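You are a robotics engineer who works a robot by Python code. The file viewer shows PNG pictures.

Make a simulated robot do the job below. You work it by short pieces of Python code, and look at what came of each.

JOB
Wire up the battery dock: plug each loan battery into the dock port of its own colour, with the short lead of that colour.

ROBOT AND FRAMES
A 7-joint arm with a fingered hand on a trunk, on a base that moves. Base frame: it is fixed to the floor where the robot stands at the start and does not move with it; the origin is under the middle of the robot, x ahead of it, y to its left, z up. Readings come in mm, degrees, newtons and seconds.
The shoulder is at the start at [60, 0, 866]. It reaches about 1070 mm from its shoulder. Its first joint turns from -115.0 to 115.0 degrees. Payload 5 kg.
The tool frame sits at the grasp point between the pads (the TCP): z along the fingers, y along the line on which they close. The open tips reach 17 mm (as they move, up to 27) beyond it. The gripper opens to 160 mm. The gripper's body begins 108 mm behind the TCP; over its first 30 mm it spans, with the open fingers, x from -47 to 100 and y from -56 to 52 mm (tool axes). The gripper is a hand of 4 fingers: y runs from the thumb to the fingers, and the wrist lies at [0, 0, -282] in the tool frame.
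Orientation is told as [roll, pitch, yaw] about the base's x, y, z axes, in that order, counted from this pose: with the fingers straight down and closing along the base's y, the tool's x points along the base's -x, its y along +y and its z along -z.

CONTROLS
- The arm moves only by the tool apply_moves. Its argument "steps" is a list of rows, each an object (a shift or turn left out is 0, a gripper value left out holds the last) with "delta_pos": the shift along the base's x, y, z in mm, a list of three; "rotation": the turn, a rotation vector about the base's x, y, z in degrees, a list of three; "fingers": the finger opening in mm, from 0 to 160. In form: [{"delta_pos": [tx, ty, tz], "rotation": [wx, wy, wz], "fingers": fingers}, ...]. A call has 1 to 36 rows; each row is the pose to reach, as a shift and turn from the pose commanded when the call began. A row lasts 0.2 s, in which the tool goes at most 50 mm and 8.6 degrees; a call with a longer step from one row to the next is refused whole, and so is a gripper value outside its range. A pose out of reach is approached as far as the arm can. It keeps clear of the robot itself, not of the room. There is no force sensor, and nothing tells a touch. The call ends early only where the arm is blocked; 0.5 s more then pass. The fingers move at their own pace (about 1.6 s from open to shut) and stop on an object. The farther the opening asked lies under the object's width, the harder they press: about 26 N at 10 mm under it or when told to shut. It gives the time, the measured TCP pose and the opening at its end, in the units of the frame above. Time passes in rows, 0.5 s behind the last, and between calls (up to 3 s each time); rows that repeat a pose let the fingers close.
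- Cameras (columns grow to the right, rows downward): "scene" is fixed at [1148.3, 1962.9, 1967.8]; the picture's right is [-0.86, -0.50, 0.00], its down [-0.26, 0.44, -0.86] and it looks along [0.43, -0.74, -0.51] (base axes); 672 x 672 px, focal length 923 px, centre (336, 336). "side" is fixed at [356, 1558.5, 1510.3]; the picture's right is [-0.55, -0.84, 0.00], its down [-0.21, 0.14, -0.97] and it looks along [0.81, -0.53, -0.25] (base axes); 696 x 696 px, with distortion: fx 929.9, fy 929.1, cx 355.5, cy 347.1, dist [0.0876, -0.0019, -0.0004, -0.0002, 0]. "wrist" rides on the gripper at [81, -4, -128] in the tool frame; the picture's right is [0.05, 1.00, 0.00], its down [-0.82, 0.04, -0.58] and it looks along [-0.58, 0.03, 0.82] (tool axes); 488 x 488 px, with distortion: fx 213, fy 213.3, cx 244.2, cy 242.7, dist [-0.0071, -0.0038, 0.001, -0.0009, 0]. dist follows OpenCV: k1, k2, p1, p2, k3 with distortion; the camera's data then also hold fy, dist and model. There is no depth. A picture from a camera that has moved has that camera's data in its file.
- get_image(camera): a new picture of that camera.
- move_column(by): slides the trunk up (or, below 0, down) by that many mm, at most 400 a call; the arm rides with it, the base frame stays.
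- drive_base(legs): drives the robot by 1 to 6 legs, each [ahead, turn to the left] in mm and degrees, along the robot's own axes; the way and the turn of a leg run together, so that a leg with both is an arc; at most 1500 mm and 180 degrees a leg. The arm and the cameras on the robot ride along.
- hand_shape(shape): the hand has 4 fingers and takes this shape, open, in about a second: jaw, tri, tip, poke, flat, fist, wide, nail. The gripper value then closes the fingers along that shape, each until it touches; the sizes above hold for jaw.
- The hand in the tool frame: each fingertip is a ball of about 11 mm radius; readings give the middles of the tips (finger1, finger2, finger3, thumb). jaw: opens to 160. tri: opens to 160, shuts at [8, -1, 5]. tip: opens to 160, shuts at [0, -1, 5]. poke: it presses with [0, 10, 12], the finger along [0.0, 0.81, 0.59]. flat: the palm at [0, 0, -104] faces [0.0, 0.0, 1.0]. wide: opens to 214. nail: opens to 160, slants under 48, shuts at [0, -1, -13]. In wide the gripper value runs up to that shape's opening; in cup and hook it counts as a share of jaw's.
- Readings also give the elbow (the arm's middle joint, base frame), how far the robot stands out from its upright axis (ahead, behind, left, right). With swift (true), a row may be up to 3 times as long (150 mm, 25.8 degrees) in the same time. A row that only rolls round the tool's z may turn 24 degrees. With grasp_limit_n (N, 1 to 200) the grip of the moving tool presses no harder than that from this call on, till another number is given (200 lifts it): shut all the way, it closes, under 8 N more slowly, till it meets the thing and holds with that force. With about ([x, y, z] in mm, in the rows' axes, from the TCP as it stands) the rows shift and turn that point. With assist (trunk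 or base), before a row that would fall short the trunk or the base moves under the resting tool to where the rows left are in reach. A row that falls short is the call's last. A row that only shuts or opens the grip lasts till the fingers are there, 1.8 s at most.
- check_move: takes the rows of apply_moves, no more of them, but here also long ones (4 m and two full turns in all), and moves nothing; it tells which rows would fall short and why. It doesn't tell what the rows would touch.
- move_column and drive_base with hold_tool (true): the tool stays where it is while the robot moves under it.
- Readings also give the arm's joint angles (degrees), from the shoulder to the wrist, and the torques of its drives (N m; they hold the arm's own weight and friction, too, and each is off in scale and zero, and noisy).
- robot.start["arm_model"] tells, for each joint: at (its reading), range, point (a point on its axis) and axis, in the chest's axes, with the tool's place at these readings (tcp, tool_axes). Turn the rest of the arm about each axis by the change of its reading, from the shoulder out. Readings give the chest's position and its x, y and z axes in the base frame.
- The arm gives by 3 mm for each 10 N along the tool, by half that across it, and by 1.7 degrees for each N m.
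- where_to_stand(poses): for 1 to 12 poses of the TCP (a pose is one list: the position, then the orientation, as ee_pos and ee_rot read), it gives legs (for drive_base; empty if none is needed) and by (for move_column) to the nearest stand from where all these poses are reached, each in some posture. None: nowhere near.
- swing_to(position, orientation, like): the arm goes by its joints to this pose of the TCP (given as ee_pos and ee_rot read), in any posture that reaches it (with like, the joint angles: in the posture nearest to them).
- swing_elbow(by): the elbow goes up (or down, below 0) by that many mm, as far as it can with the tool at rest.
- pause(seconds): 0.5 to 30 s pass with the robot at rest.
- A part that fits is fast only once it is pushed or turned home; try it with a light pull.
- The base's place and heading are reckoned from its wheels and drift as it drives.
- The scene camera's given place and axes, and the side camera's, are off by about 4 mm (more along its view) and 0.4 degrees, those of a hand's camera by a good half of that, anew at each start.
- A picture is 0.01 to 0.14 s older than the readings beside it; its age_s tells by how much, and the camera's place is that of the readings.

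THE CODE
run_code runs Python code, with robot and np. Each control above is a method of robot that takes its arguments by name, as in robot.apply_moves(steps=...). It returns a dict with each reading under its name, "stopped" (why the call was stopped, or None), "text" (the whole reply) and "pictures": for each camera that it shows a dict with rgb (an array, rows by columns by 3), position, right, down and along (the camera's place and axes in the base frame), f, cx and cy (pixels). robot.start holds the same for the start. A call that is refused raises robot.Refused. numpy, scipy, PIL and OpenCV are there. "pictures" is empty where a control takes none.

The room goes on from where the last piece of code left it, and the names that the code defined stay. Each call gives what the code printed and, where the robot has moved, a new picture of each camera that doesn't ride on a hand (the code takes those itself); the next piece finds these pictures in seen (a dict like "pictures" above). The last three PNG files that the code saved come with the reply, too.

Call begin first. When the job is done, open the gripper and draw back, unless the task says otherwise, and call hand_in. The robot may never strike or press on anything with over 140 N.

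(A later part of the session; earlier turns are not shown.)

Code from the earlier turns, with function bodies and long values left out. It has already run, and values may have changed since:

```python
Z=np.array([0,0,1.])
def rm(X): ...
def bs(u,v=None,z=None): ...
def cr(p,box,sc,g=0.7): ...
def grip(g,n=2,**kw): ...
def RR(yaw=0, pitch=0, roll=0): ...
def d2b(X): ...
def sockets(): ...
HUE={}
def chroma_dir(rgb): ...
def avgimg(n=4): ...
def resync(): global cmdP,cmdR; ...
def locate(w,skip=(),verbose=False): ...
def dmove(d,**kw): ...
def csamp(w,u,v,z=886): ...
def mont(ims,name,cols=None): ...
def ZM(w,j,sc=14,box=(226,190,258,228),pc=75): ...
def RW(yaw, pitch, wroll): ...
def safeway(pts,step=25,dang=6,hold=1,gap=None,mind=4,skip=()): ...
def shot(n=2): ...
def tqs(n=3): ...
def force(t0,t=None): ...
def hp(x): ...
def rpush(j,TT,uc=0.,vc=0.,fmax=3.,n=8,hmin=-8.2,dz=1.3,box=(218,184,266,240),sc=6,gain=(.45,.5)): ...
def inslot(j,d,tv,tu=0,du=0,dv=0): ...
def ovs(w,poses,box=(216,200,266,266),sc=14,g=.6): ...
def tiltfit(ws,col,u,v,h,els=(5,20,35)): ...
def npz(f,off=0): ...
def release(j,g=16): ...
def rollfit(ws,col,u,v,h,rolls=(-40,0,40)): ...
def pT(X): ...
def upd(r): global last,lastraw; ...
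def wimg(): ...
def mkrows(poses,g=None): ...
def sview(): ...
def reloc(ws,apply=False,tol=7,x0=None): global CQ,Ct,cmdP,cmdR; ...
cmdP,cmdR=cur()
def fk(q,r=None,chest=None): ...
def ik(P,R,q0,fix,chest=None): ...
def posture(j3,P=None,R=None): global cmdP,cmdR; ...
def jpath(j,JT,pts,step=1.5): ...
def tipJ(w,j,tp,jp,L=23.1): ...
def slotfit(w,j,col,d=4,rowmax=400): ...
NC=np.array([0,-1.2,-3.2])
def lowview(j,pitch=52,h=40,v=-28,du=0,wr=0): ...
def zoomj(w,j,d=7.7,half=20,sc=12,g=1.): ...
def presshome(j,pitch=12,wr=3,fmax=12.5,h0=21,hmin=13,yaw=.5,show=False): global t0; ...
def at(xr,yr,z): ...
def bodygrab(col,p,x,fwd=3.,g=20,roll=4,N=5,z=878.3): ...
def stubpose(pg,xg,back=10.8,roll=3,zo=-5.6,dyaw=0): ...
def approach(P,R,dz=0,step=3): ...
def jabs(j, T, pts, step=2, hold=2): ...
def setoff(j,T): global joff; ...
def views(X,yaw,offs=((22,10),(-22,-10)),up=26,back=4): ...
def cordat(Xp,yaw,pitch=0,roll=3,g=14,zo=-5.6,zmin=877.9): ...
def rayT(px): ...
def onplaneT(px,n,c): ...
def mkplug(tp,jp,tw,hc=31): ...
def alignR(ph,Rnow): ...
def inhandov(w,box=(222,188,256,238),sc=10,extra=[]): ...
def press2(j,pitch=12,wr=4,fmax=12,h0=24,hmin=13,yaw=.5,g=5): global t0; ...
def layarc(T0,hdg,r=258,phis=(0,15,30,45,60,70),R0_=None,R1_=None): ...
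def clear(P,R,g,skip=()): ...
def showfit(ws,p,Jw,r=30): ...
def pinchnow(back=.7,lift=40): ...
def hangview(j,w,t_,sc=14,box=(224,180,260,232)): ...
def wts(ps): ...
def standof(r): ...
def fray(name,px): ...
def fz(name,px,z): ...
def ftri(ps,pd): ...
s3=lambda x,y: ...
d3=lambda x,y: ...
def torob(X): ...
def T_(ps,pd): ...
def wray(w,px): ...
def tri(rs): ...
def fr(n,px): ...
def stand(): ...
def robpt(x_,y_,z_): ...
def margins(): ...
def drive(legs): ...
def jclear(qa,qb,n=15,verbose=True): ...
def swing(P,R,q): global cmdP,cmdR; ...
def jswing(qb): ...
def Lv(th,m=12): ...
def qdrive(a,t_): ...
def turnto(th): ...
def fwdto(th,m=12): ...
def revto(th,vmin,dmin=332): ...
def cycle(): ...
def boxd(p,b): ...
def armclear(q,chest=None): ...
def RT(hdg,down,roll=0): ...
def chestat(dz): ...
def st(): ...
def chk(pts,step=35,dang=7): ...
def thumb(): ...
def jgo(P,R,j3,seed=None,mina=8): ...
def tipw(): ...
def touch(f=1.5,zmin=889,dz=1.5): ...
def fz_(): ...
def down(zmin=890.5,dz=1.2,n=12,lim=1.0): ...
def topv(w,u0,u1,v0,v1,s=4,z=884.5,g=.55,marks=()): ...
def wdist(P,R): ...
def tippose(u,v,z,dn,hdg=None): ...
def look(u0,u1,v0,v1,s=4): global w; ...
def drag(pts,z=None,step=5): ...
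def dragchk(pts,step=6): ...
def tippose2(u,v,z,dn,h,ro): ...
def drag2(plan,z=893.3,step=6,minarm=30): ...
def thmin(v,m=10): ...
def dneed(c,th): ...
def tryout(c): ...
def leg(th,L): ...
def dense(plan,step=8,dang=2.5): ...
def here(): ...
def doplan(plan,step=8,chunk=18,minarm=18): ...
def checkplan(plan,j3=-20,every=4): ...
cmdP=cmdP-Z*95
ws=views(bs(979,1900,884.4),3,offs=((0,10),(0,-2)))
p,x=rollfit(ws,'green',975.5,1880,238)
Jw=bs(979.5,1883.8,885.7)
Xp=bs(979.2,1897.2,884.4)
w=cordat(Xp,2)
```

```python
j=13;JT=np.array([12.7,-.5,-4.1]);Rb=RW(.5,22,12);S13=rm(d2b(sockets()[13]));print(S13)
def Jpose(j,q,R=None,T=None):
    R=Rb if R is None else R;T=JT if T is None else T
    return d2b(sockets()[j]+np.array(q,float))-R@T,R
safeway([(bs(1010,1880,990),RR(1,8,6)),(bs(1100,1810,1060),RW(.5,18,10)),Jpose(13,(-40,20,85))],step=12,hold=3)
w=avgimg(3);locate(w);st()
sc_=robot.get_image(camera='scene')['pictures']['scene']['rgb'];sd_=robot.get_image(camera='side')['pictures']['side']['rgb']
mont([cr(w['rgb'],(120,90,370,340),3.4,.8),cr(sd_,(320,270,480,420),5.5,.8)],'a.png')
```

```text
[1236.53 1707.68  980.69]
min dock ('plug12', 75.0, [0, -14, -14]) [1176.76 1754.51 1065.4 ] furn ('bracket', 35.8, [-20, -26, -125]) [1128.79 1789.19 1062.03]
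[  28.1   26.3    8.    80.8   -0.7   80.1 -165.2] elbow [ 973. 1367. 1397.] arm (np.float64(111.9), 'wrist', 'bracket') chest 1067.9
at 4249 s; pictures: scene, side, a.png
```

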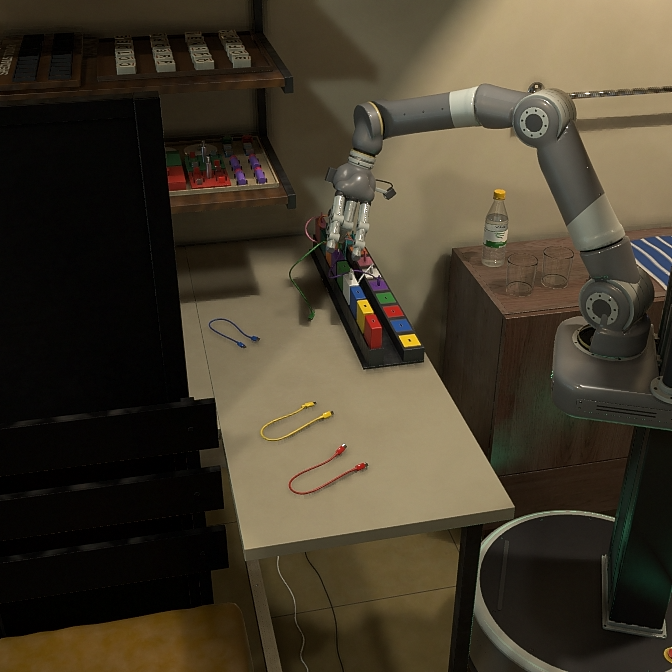

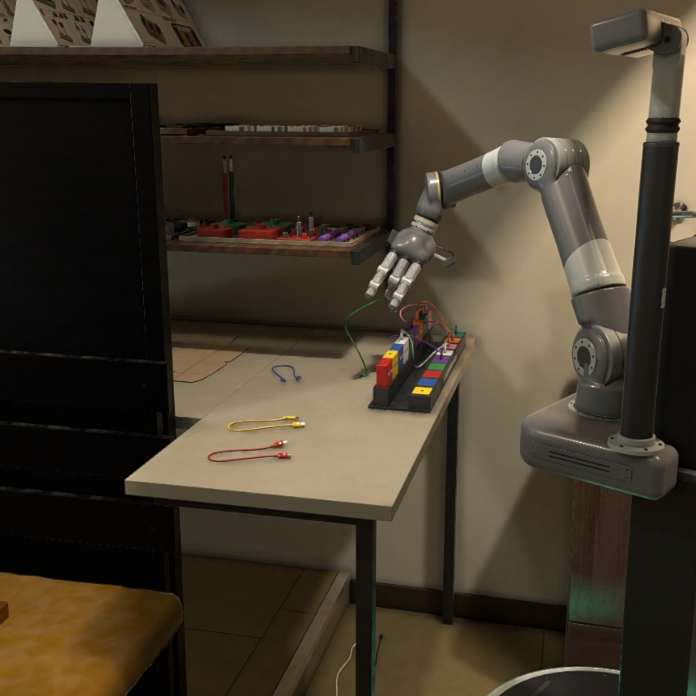

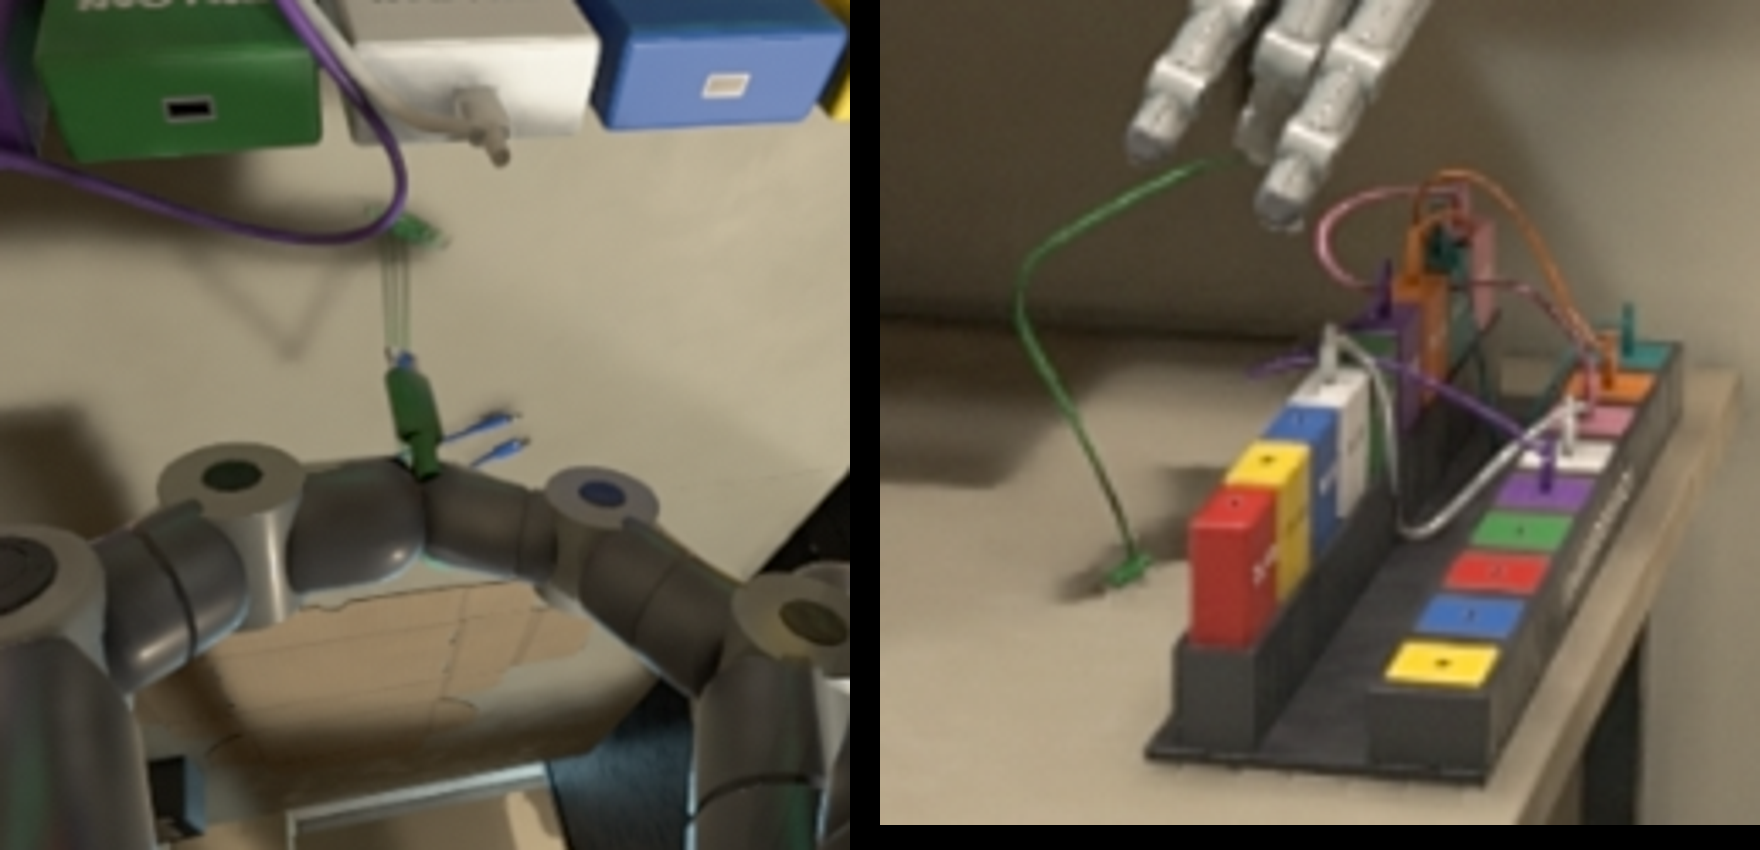

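```python
posture(32);resync()
safeway([Jpose(13,(0,-5,60)),Jpose(13,(0,-22,40))],step=6,hold=3)
setoff(13,JT);st()
w,t_=jabs(13,JT,[(0,-22,17)],step=3,hold=3);print(t_);ims=[cr(w['rgb'],(200,160,290,250),6,.6)]
w,t_=jabs(13,JT,[(0,-12,16.5)],step=1.5);print(t_);ims.append(cr(w['rgb'],(200,160,290,250),6,.6))
w,t_=jabs(13,JT,[(0,-6,17)],step=1.5);print(t_);ims.append(cr(w['rgb'],(200,160,290,250),6,.6))
mont(ims,'a.png')
```

```text
like [  45.   29.   32.   81.  -12.   77. -156.] 0.0 elbow [1007. 1333. 1391.]
None [43.6, 28.8, 30.5, 80.9, -11.5, 77.7, -156.7] [-0.04  0.81 -0.05]
min dock ('plug14', 26.4, [0, -33, -13]) [1236.31 1698.99 1021.75] furn ('bracket', 68.4, [-52, 0, -137]) [1201.18 1738.4  1063.52]
joff [-0.61 -0.46 -0.38] [  0.65 -21.53  40.31]
[  49.    30.8   29.9   84.5   -9.6   73.4 -162.6] elbow [1024. 1319. 1383.] arm (np.float64(108.5), 'wrist', 'cords') chest 1067.9
[ -0.49 -22.    17.88]
[ -1.36 -12.    16.47]
[-0.72 -6.87 16.29]
at 4261 s; pictures: scene, side, a.png
```

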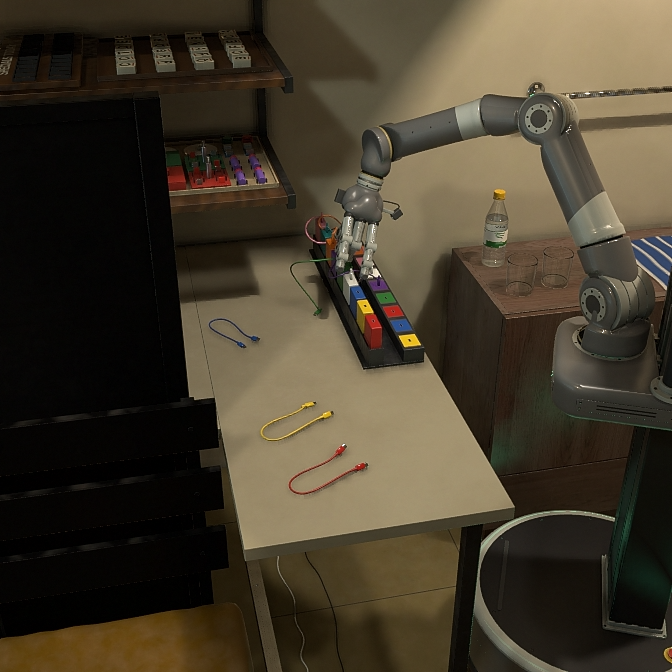

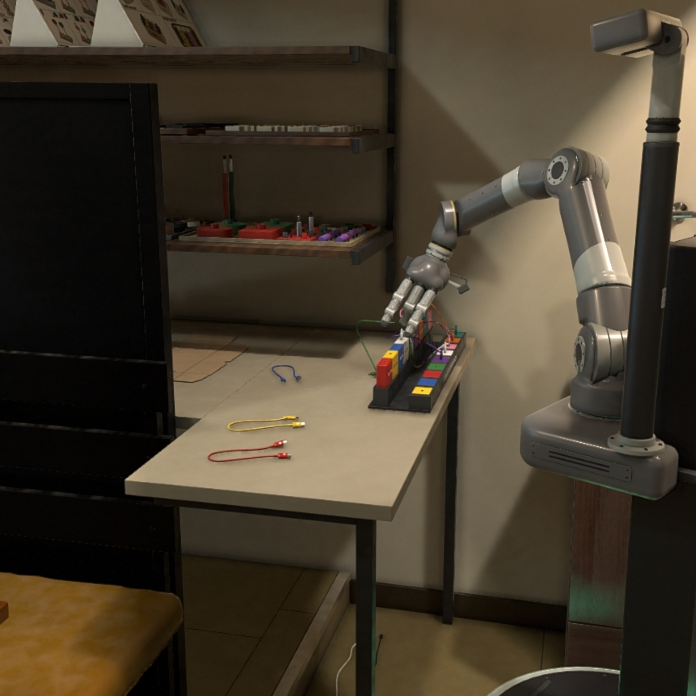

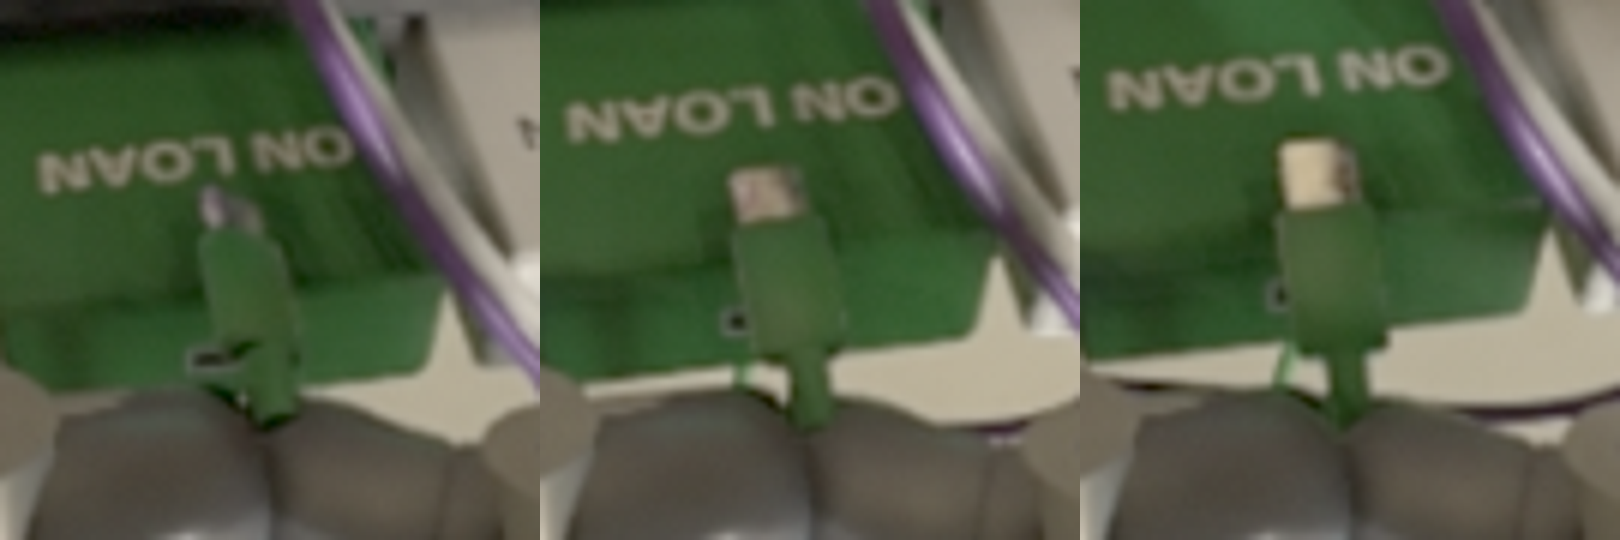

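```python
w,t_=jabs(13,JT,[(0,2,19.5)],step=1.5);print(t_);ims=[ZM(w,13,14,(224,180,260,232),pc=85)]
w,t_=jabs(13,JT,[(0,1,22.5),(0,-1,24.8)],step=1,hold=4);print(t_);w=shot(4);ims+=hangview(13,w,t_)
mont(ims,'a.png')
```

```text
[ 0.23  1.26 19.33]
[-0.47 -0.88 24.2 ]
at 4265 s; pictures: scene, side, a.png
```

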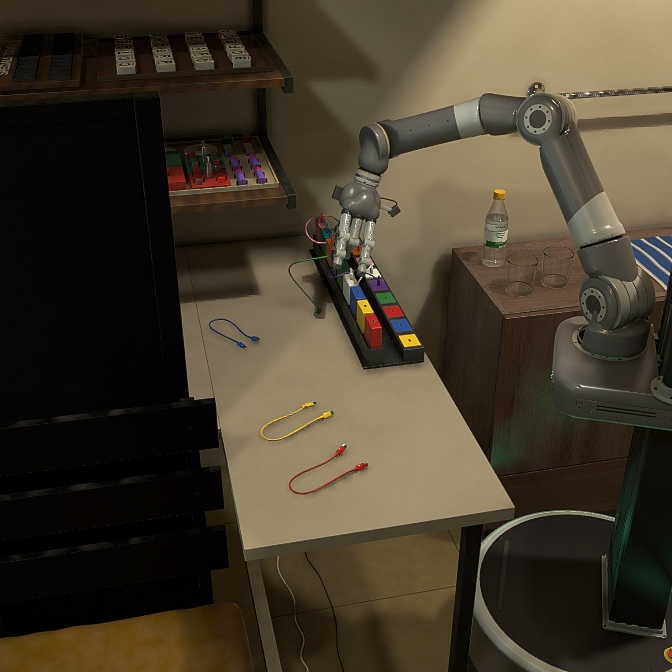

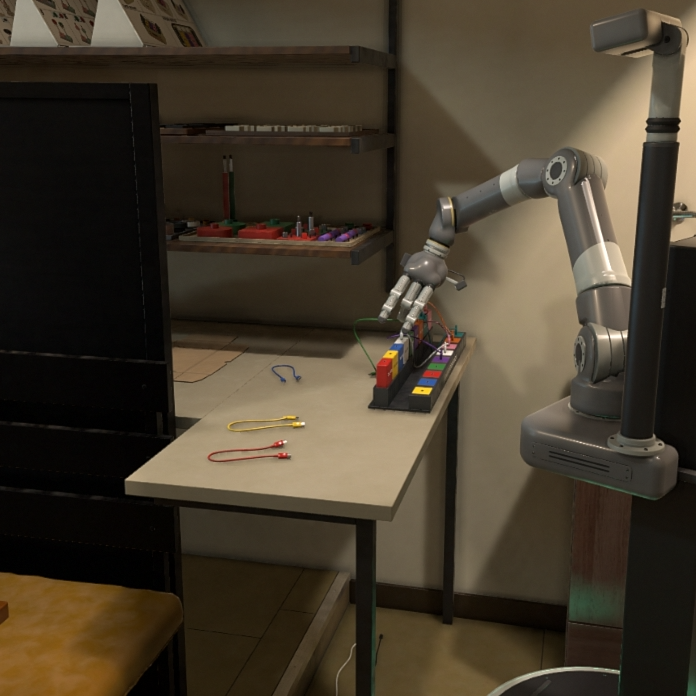

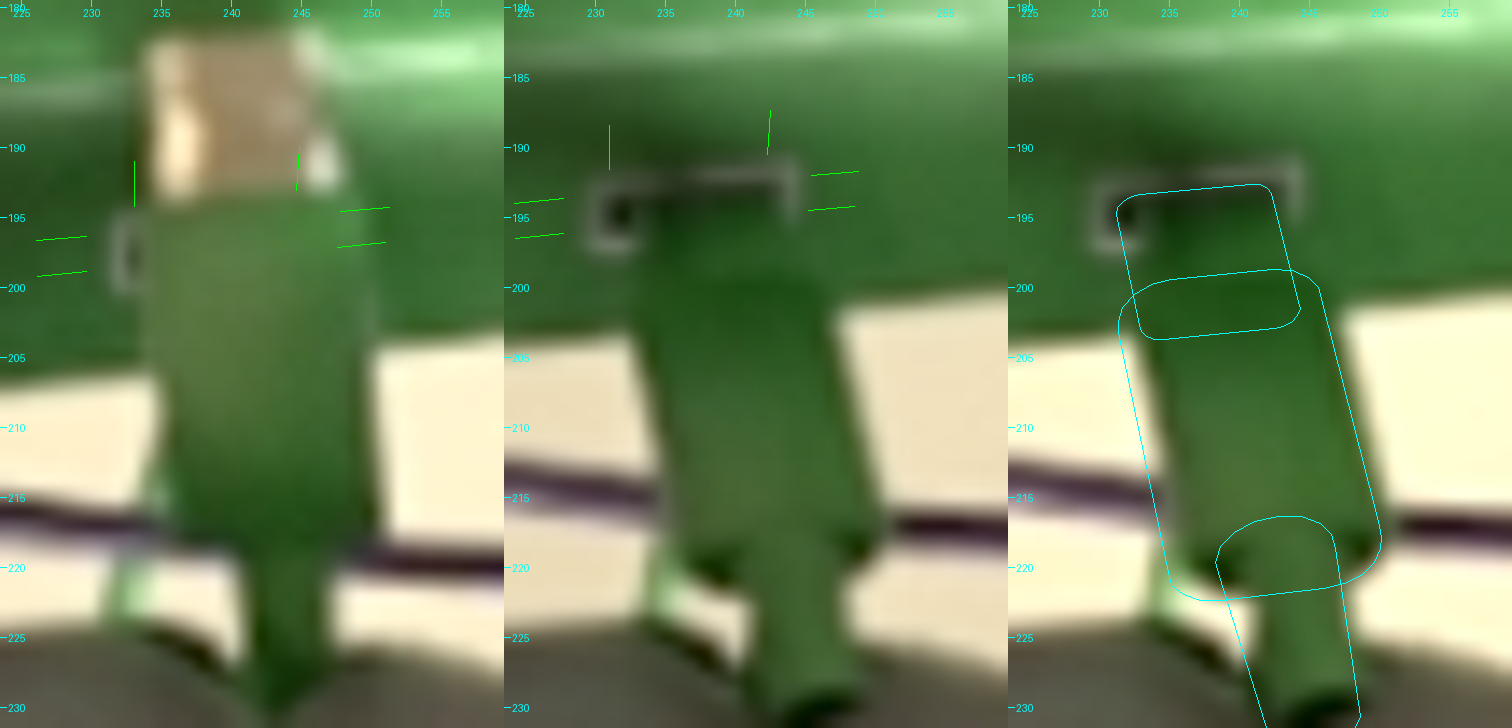

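```python
uo=.8
w,t_=jabs(13,JT,[(uo,-1.4,24.8)],step=1,hold=3);print(t_);w=shot(3);ims=[ZM(w,13,11,(224,180,260,232),pc=85)]
w,t_=jabs(13,JT,[(uo,-1.4,23),(uo,0,22.2)],step=.7,hold=2);print(t_);w=shot(3);ims.append(ZM(w,13,11,(224,180,260,232),pc=85))
w,t_=jabs(13,JT,[(uo,2,21.4),(uo,1,20.3)],step=.7,hold=2);print(t_);w=shot(3);ims.append(ZM(w,13,11,(224,180,260,232),pc=85))
ims.append(ovs(w,[inslot(13,1.5,0,0)],box=(224,180,260,232),sc=11,g=.6))
mont(ims,'a.png')
```

```text
[ 0.55 -1.16 25.05]
[ 0.16 -0.14 21.84]
[-0.18  0.02 20.79]
at 4271 s; pictures: scene, side, a.png
```

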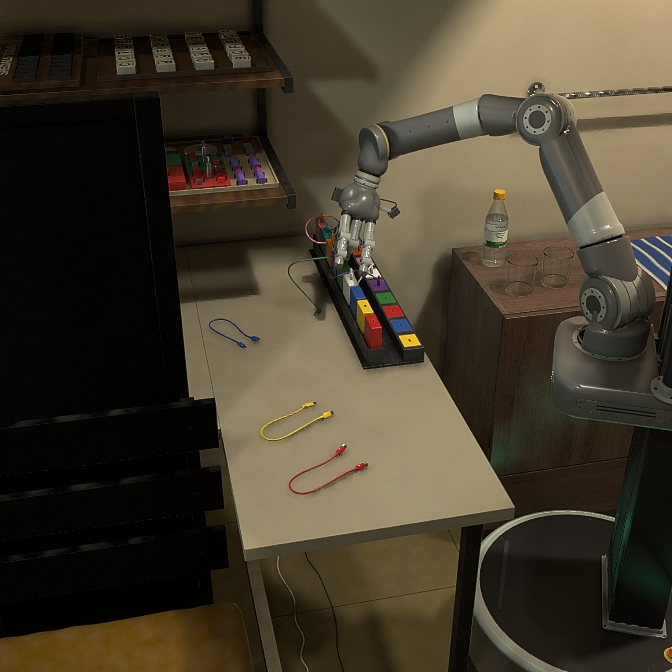

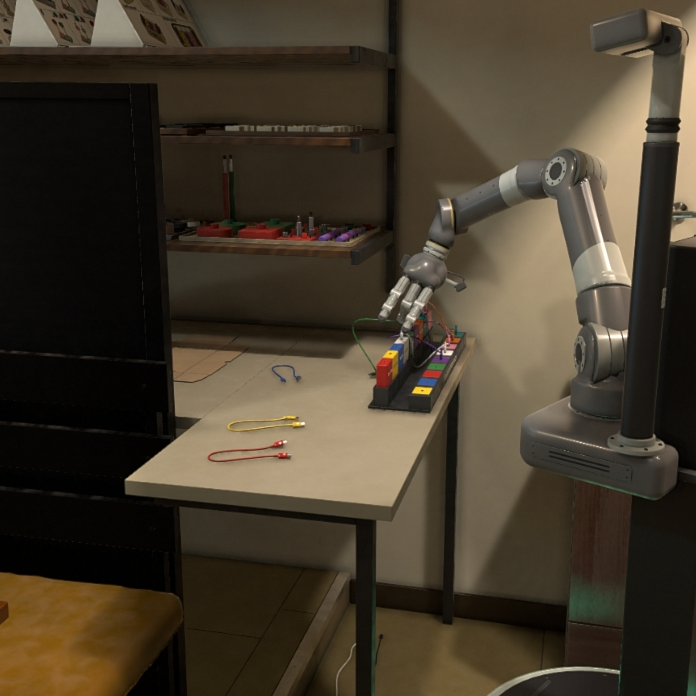

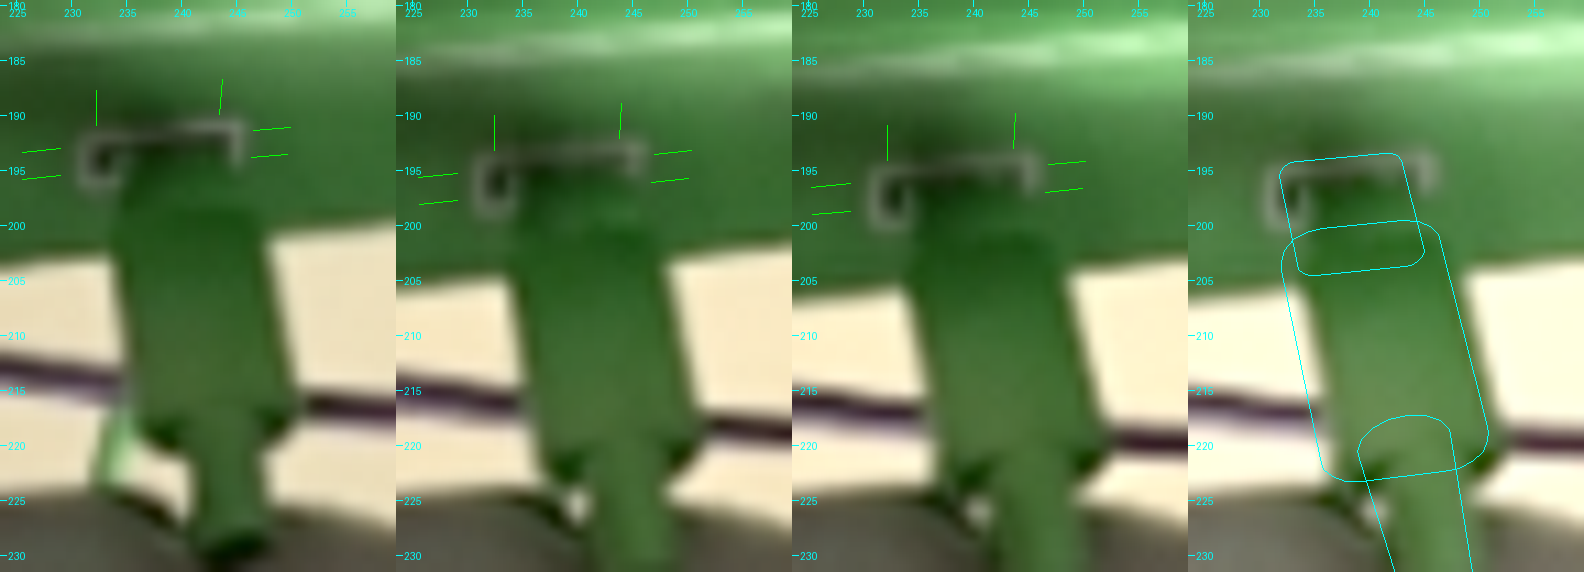

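```python
ims=[]
for q_ in ((uo,-1,25),(uo,-1,27),(uo,-1,26)):
    w,t_=jabs(13,JT,[q_],step=1,hold=5);print(t_);w=shot(4);ims.append(ZM(w,13,11,(224,180,260,232),pc=70))
ims.append(ovs(w,[inslot(13,23.1-t_[2],0,0,du=0,dv=t_[1])],box=(224,180,260,232),sc=11,g=.6))
mont(ims,'a.png')
```

```text
[-0.11 -0.97 24.75]
[ 0.   -0.9  26.62]
[ 0.05 -0.82 25.47]
at 4276 s; pictures: scene, side, a.png
```

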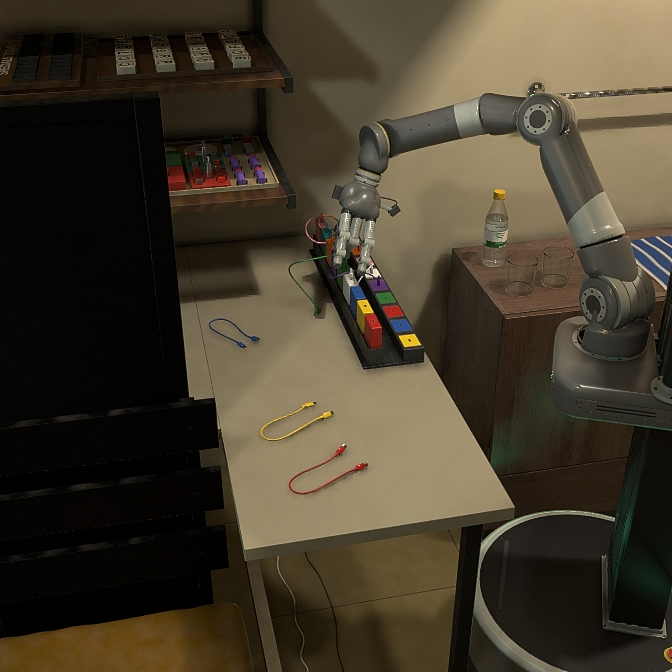

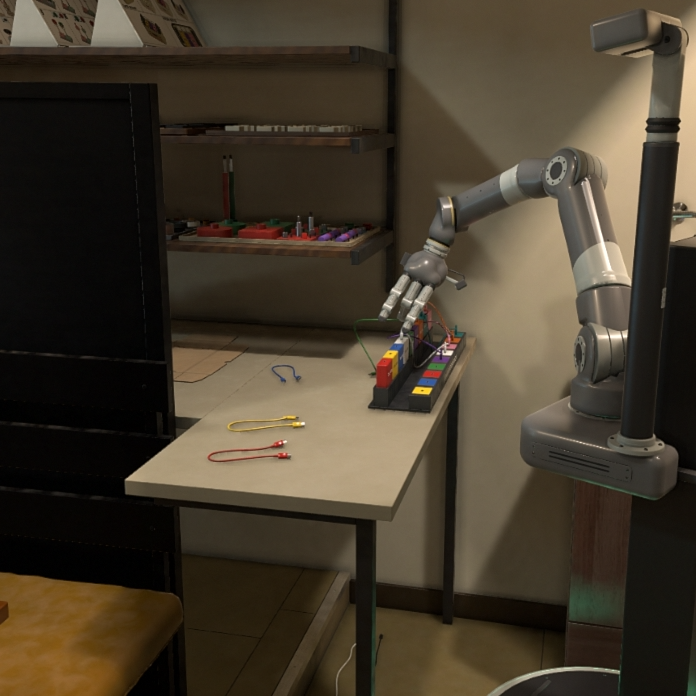

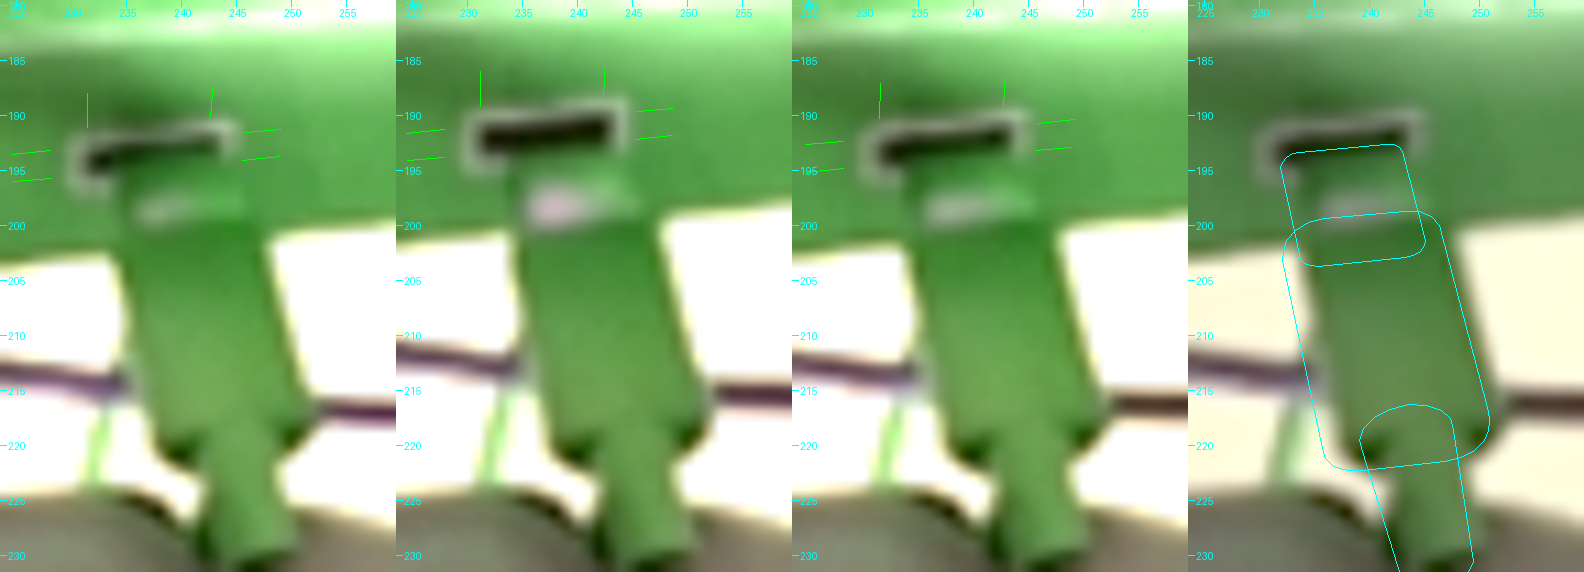

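```python
uo=1.7;ims=[]
w,t_=jabs(13,JT,[(uo,-1.2,26)],step=1,hold=5);print(t_);w=shot(3);ims.append(ZM(w,13,11,(224,180,260,232),pc=70))
w,t_=jabs(13,JT,[(uo,-1.3,23.3),(uo,-.2,22.4)],step=.6,hold=2);print(t_);w=shot(3);ims.append(ZM(w,13,11,(224,180,260,232),pc=70))
w,t_=jabs(13,JT,[(uo,2,21.4),(uo,1,20.3)],step=.7,hold=2);print(t_);w=shot(3);ims.append(ZM(w,13,11,(224,180,260,232),pc=70))
ims.append(ovs(w,[inslot(13,1.5,0,0)],box=(224,180,260,232),sc=11,g=.6))
mont(ims,'a.png')
```

```text
[ 1.59 -1.03 25.66]
[ 0.85 -0.54 22.49]
[ 0.12  0.63 20.19]
at 4281 s; pictures: scene, side, a.png
```

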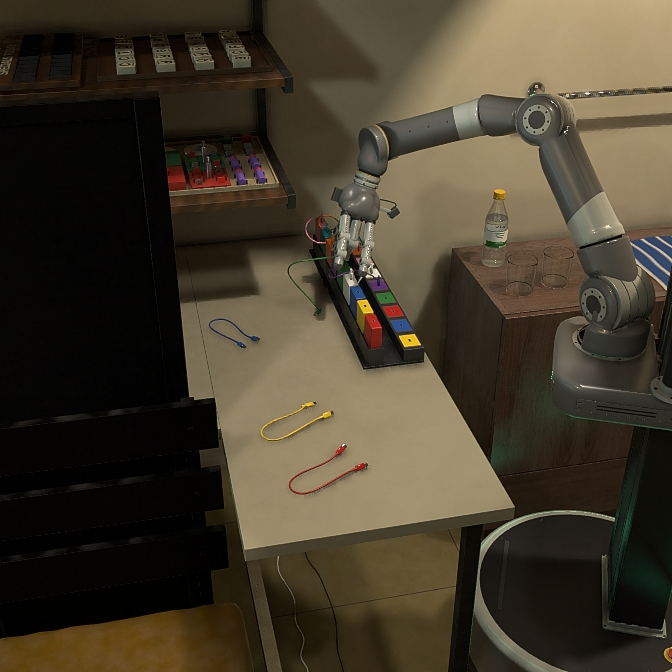

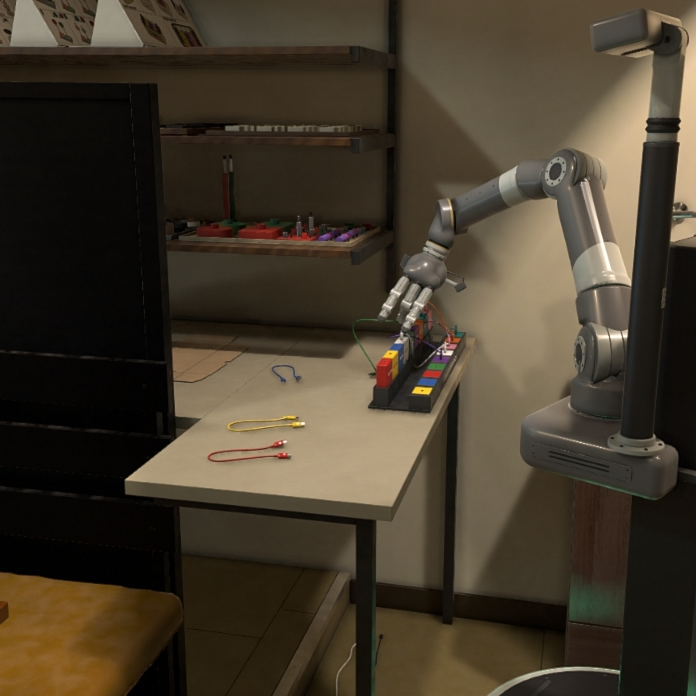

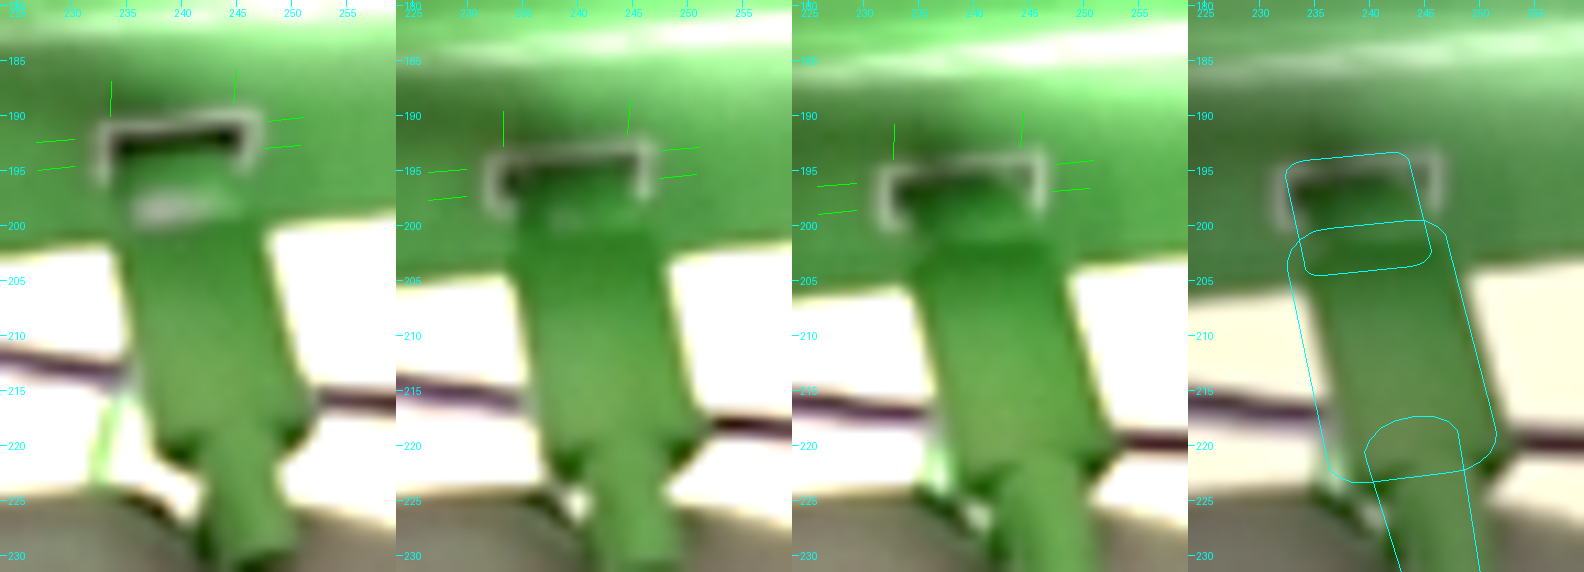

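```python
t0=tqs(3)
ims=rpush(13,JT,.7,.4,fmax=8,hmin=12,n=7,box=(224,180,260,236),sc=7)
w=shot(3);ims.append(ovs(w,[inslot(13,2.3,0,0)],box=(224,180,260,236),sc=7,g=.6));mont(ims,'a.png')
```

```text
[ 1.3   0.14 19.54] [-0.11 -0.02  0.05] 19.0
[ 0.22  0.4  18.18] [ 0.28  0.24 -1.25] 19.0
[ 0.75  0.54 17.37] [ 0.3   0.23 -1.48] 19.0
[ 1.61  1.48 16.43] [ 0.69 -0.78 -3.56] 19.0
[ 0.47  0.35 14.87] [ 0.4  -0.06 -3.86] 19.0
[ 0.68  0.7  14.25] [ 0.82 -0.06 -4.14] 19.0
[ 0.54  0.81 13.77] [ 0.77 -1.35 -5.9 ] 18.799999999999997
at 4287 s; pictures: scene, side, a.png
```

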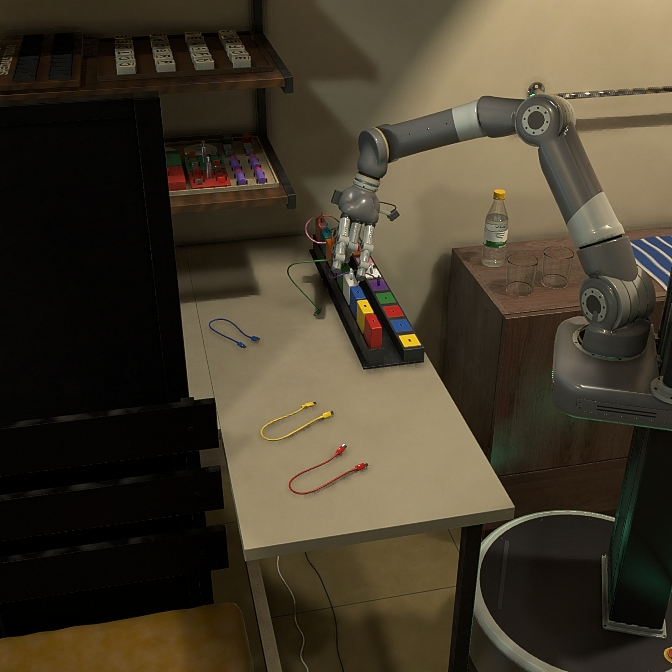

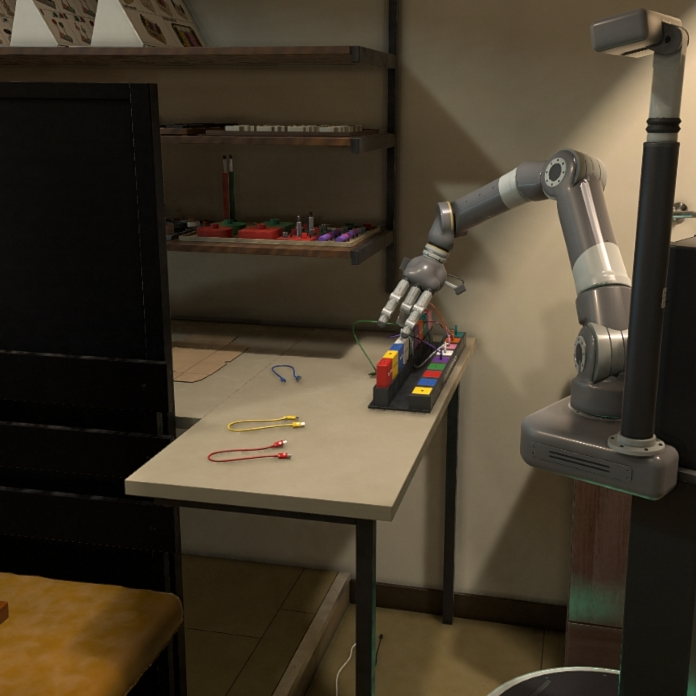

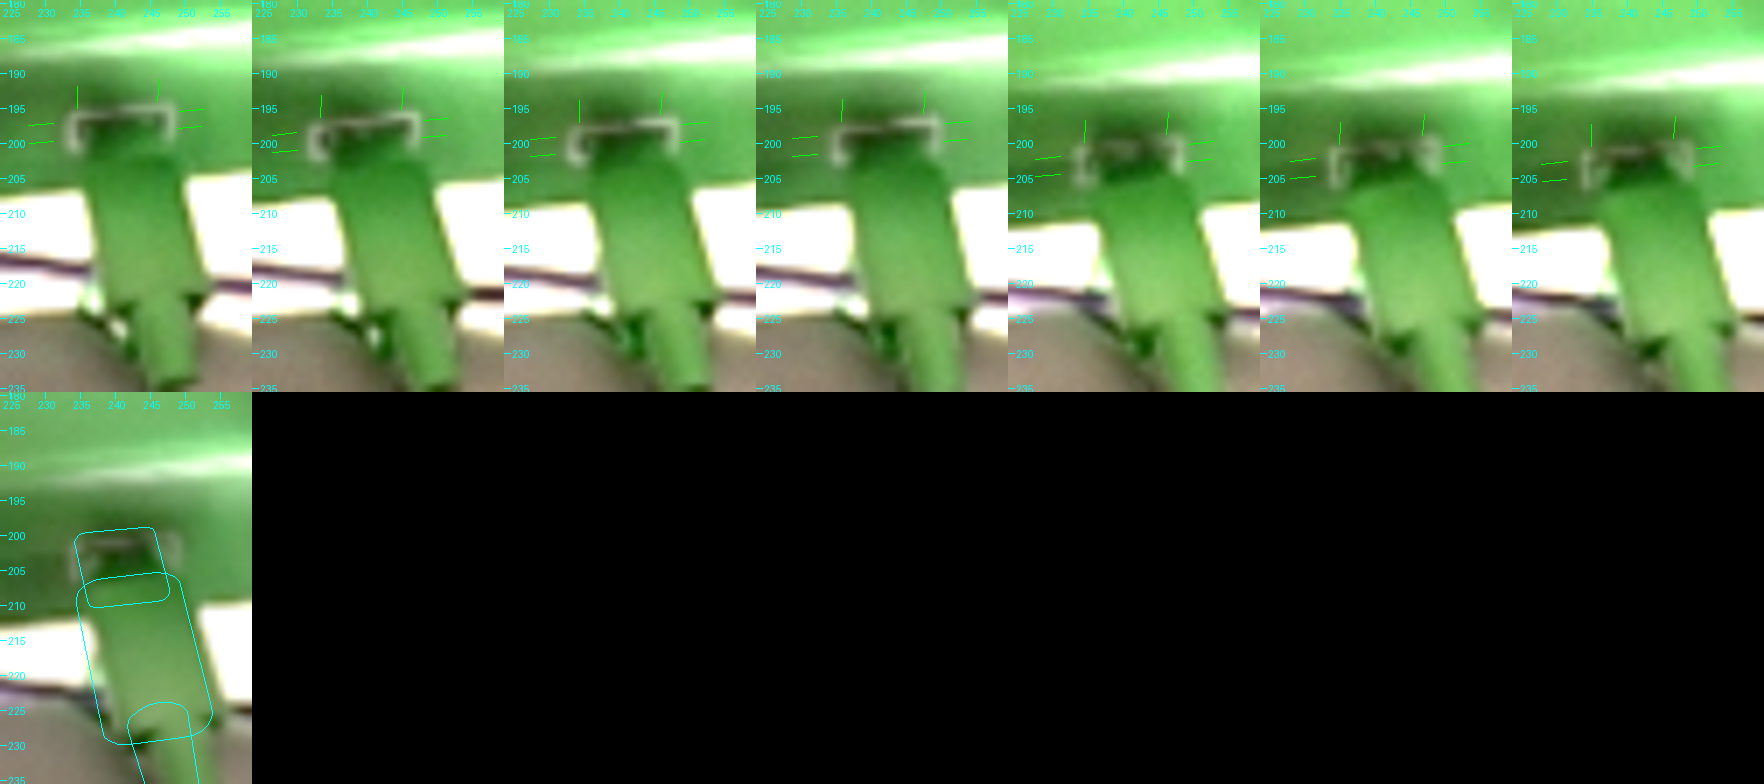

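```python
ims=rpush(13,JT,.7,.4,fmax=9.5,hmin=9.5,n=4,box=(224,180,260,236),sc=7)
def unload(j,g=13):
    for k in range(6):
        F=force(t0)
        if F[2]>-3.5:break
        dmove([0,0,1.5])
    print('left',force(t0));grip(g,4,grasp_limit_n=200)
    dmove([0,-1,14]);return shot(4)
w=unload(13);ims+=[ovs(w,[],box=(220,170,262,226),sc=7,g=.6),ovs(w,[inslot(13,3,0,0)],box=(220,170,262,226),sc=7,g=.6)];mont(ims,'a.png')
```

```text
[ 0.18 -0.19 13.  ] [ 1.01 -0.83 -5.77] 18.799999999999997
[-0.19 -0.2  12.24] [ 1.34 -0.76 -7.56] 18.799999999999997
[ 0.66  0.8  11.37] [ 1.55 -0.61 -7.74] 18.799999999999997
[ 0.13  0.74 10.75] [ 1.52 -0.58 -7.93] 18.5
left [ 0.6   0.03 -2.72]
at 4294 s; pictures: scene, side, a.png
```

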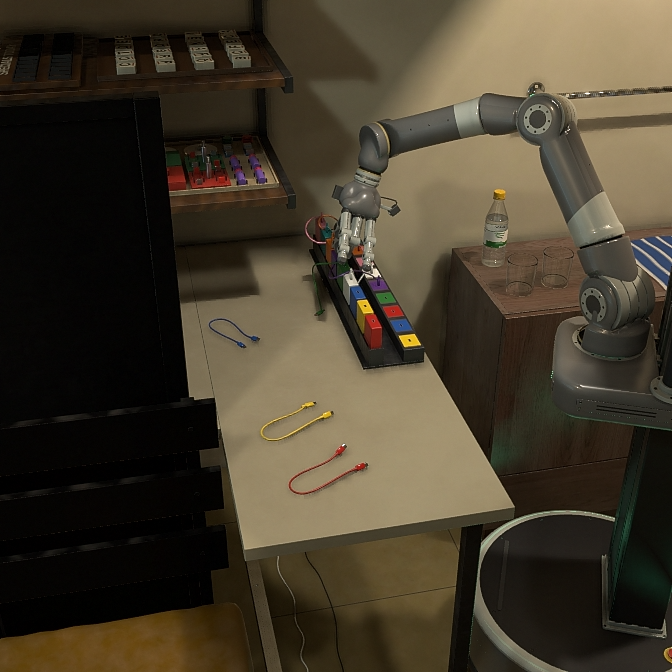

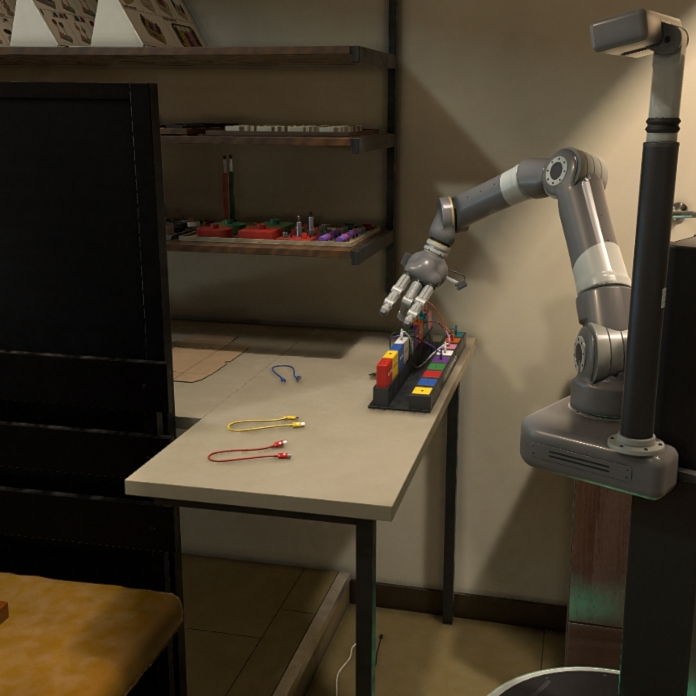

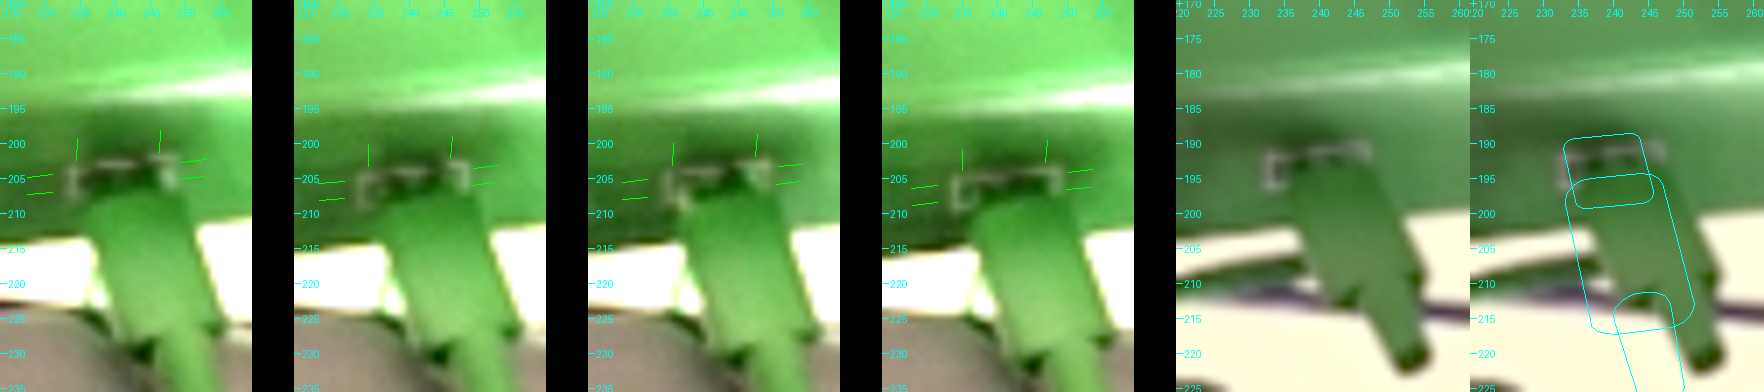

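```python
Rs=RW(.5,6,6)
def overplug(j,h=38,v=0,u=0):
    P=d2b(sockets()[j]+np.array([u,v,h]))-Rs@NC
    safeway([(cmdP+Z*12,cmdR),(P+Z*6,Rs),(P,Rs)],step=5,dang=3,hold=2,skip=(j,));w=shot(4);return w
w=overplug(13,36,-1);st()
sd_=robot.get_image(camera='side')['pictures']['side']['rgb']
mont([cr(w['rgb'],(150,130,330,310),4.5,.6),ovs(w,[inslot(13,3,0,0)],box=(220,170,266,236),sc=12,g=.6)],'a.png')
```

```text
min dock ('plug14', 11.6, [0, -38, -13]) [1237.82 1720.   1009.87] furn ('bracket', 59.6, [-52, 0, -137]) [1235.01 1707.   1019.65]
[  35.2   34.4   23.2   74.7  -29.7   86.1 -155.6] elbow [1020. 1374. 1369.] arm (np.float64(90.3), 'wrist', 'bracket') chest 1067.4
at 4297 s; pictures: scene, side, a.png
```

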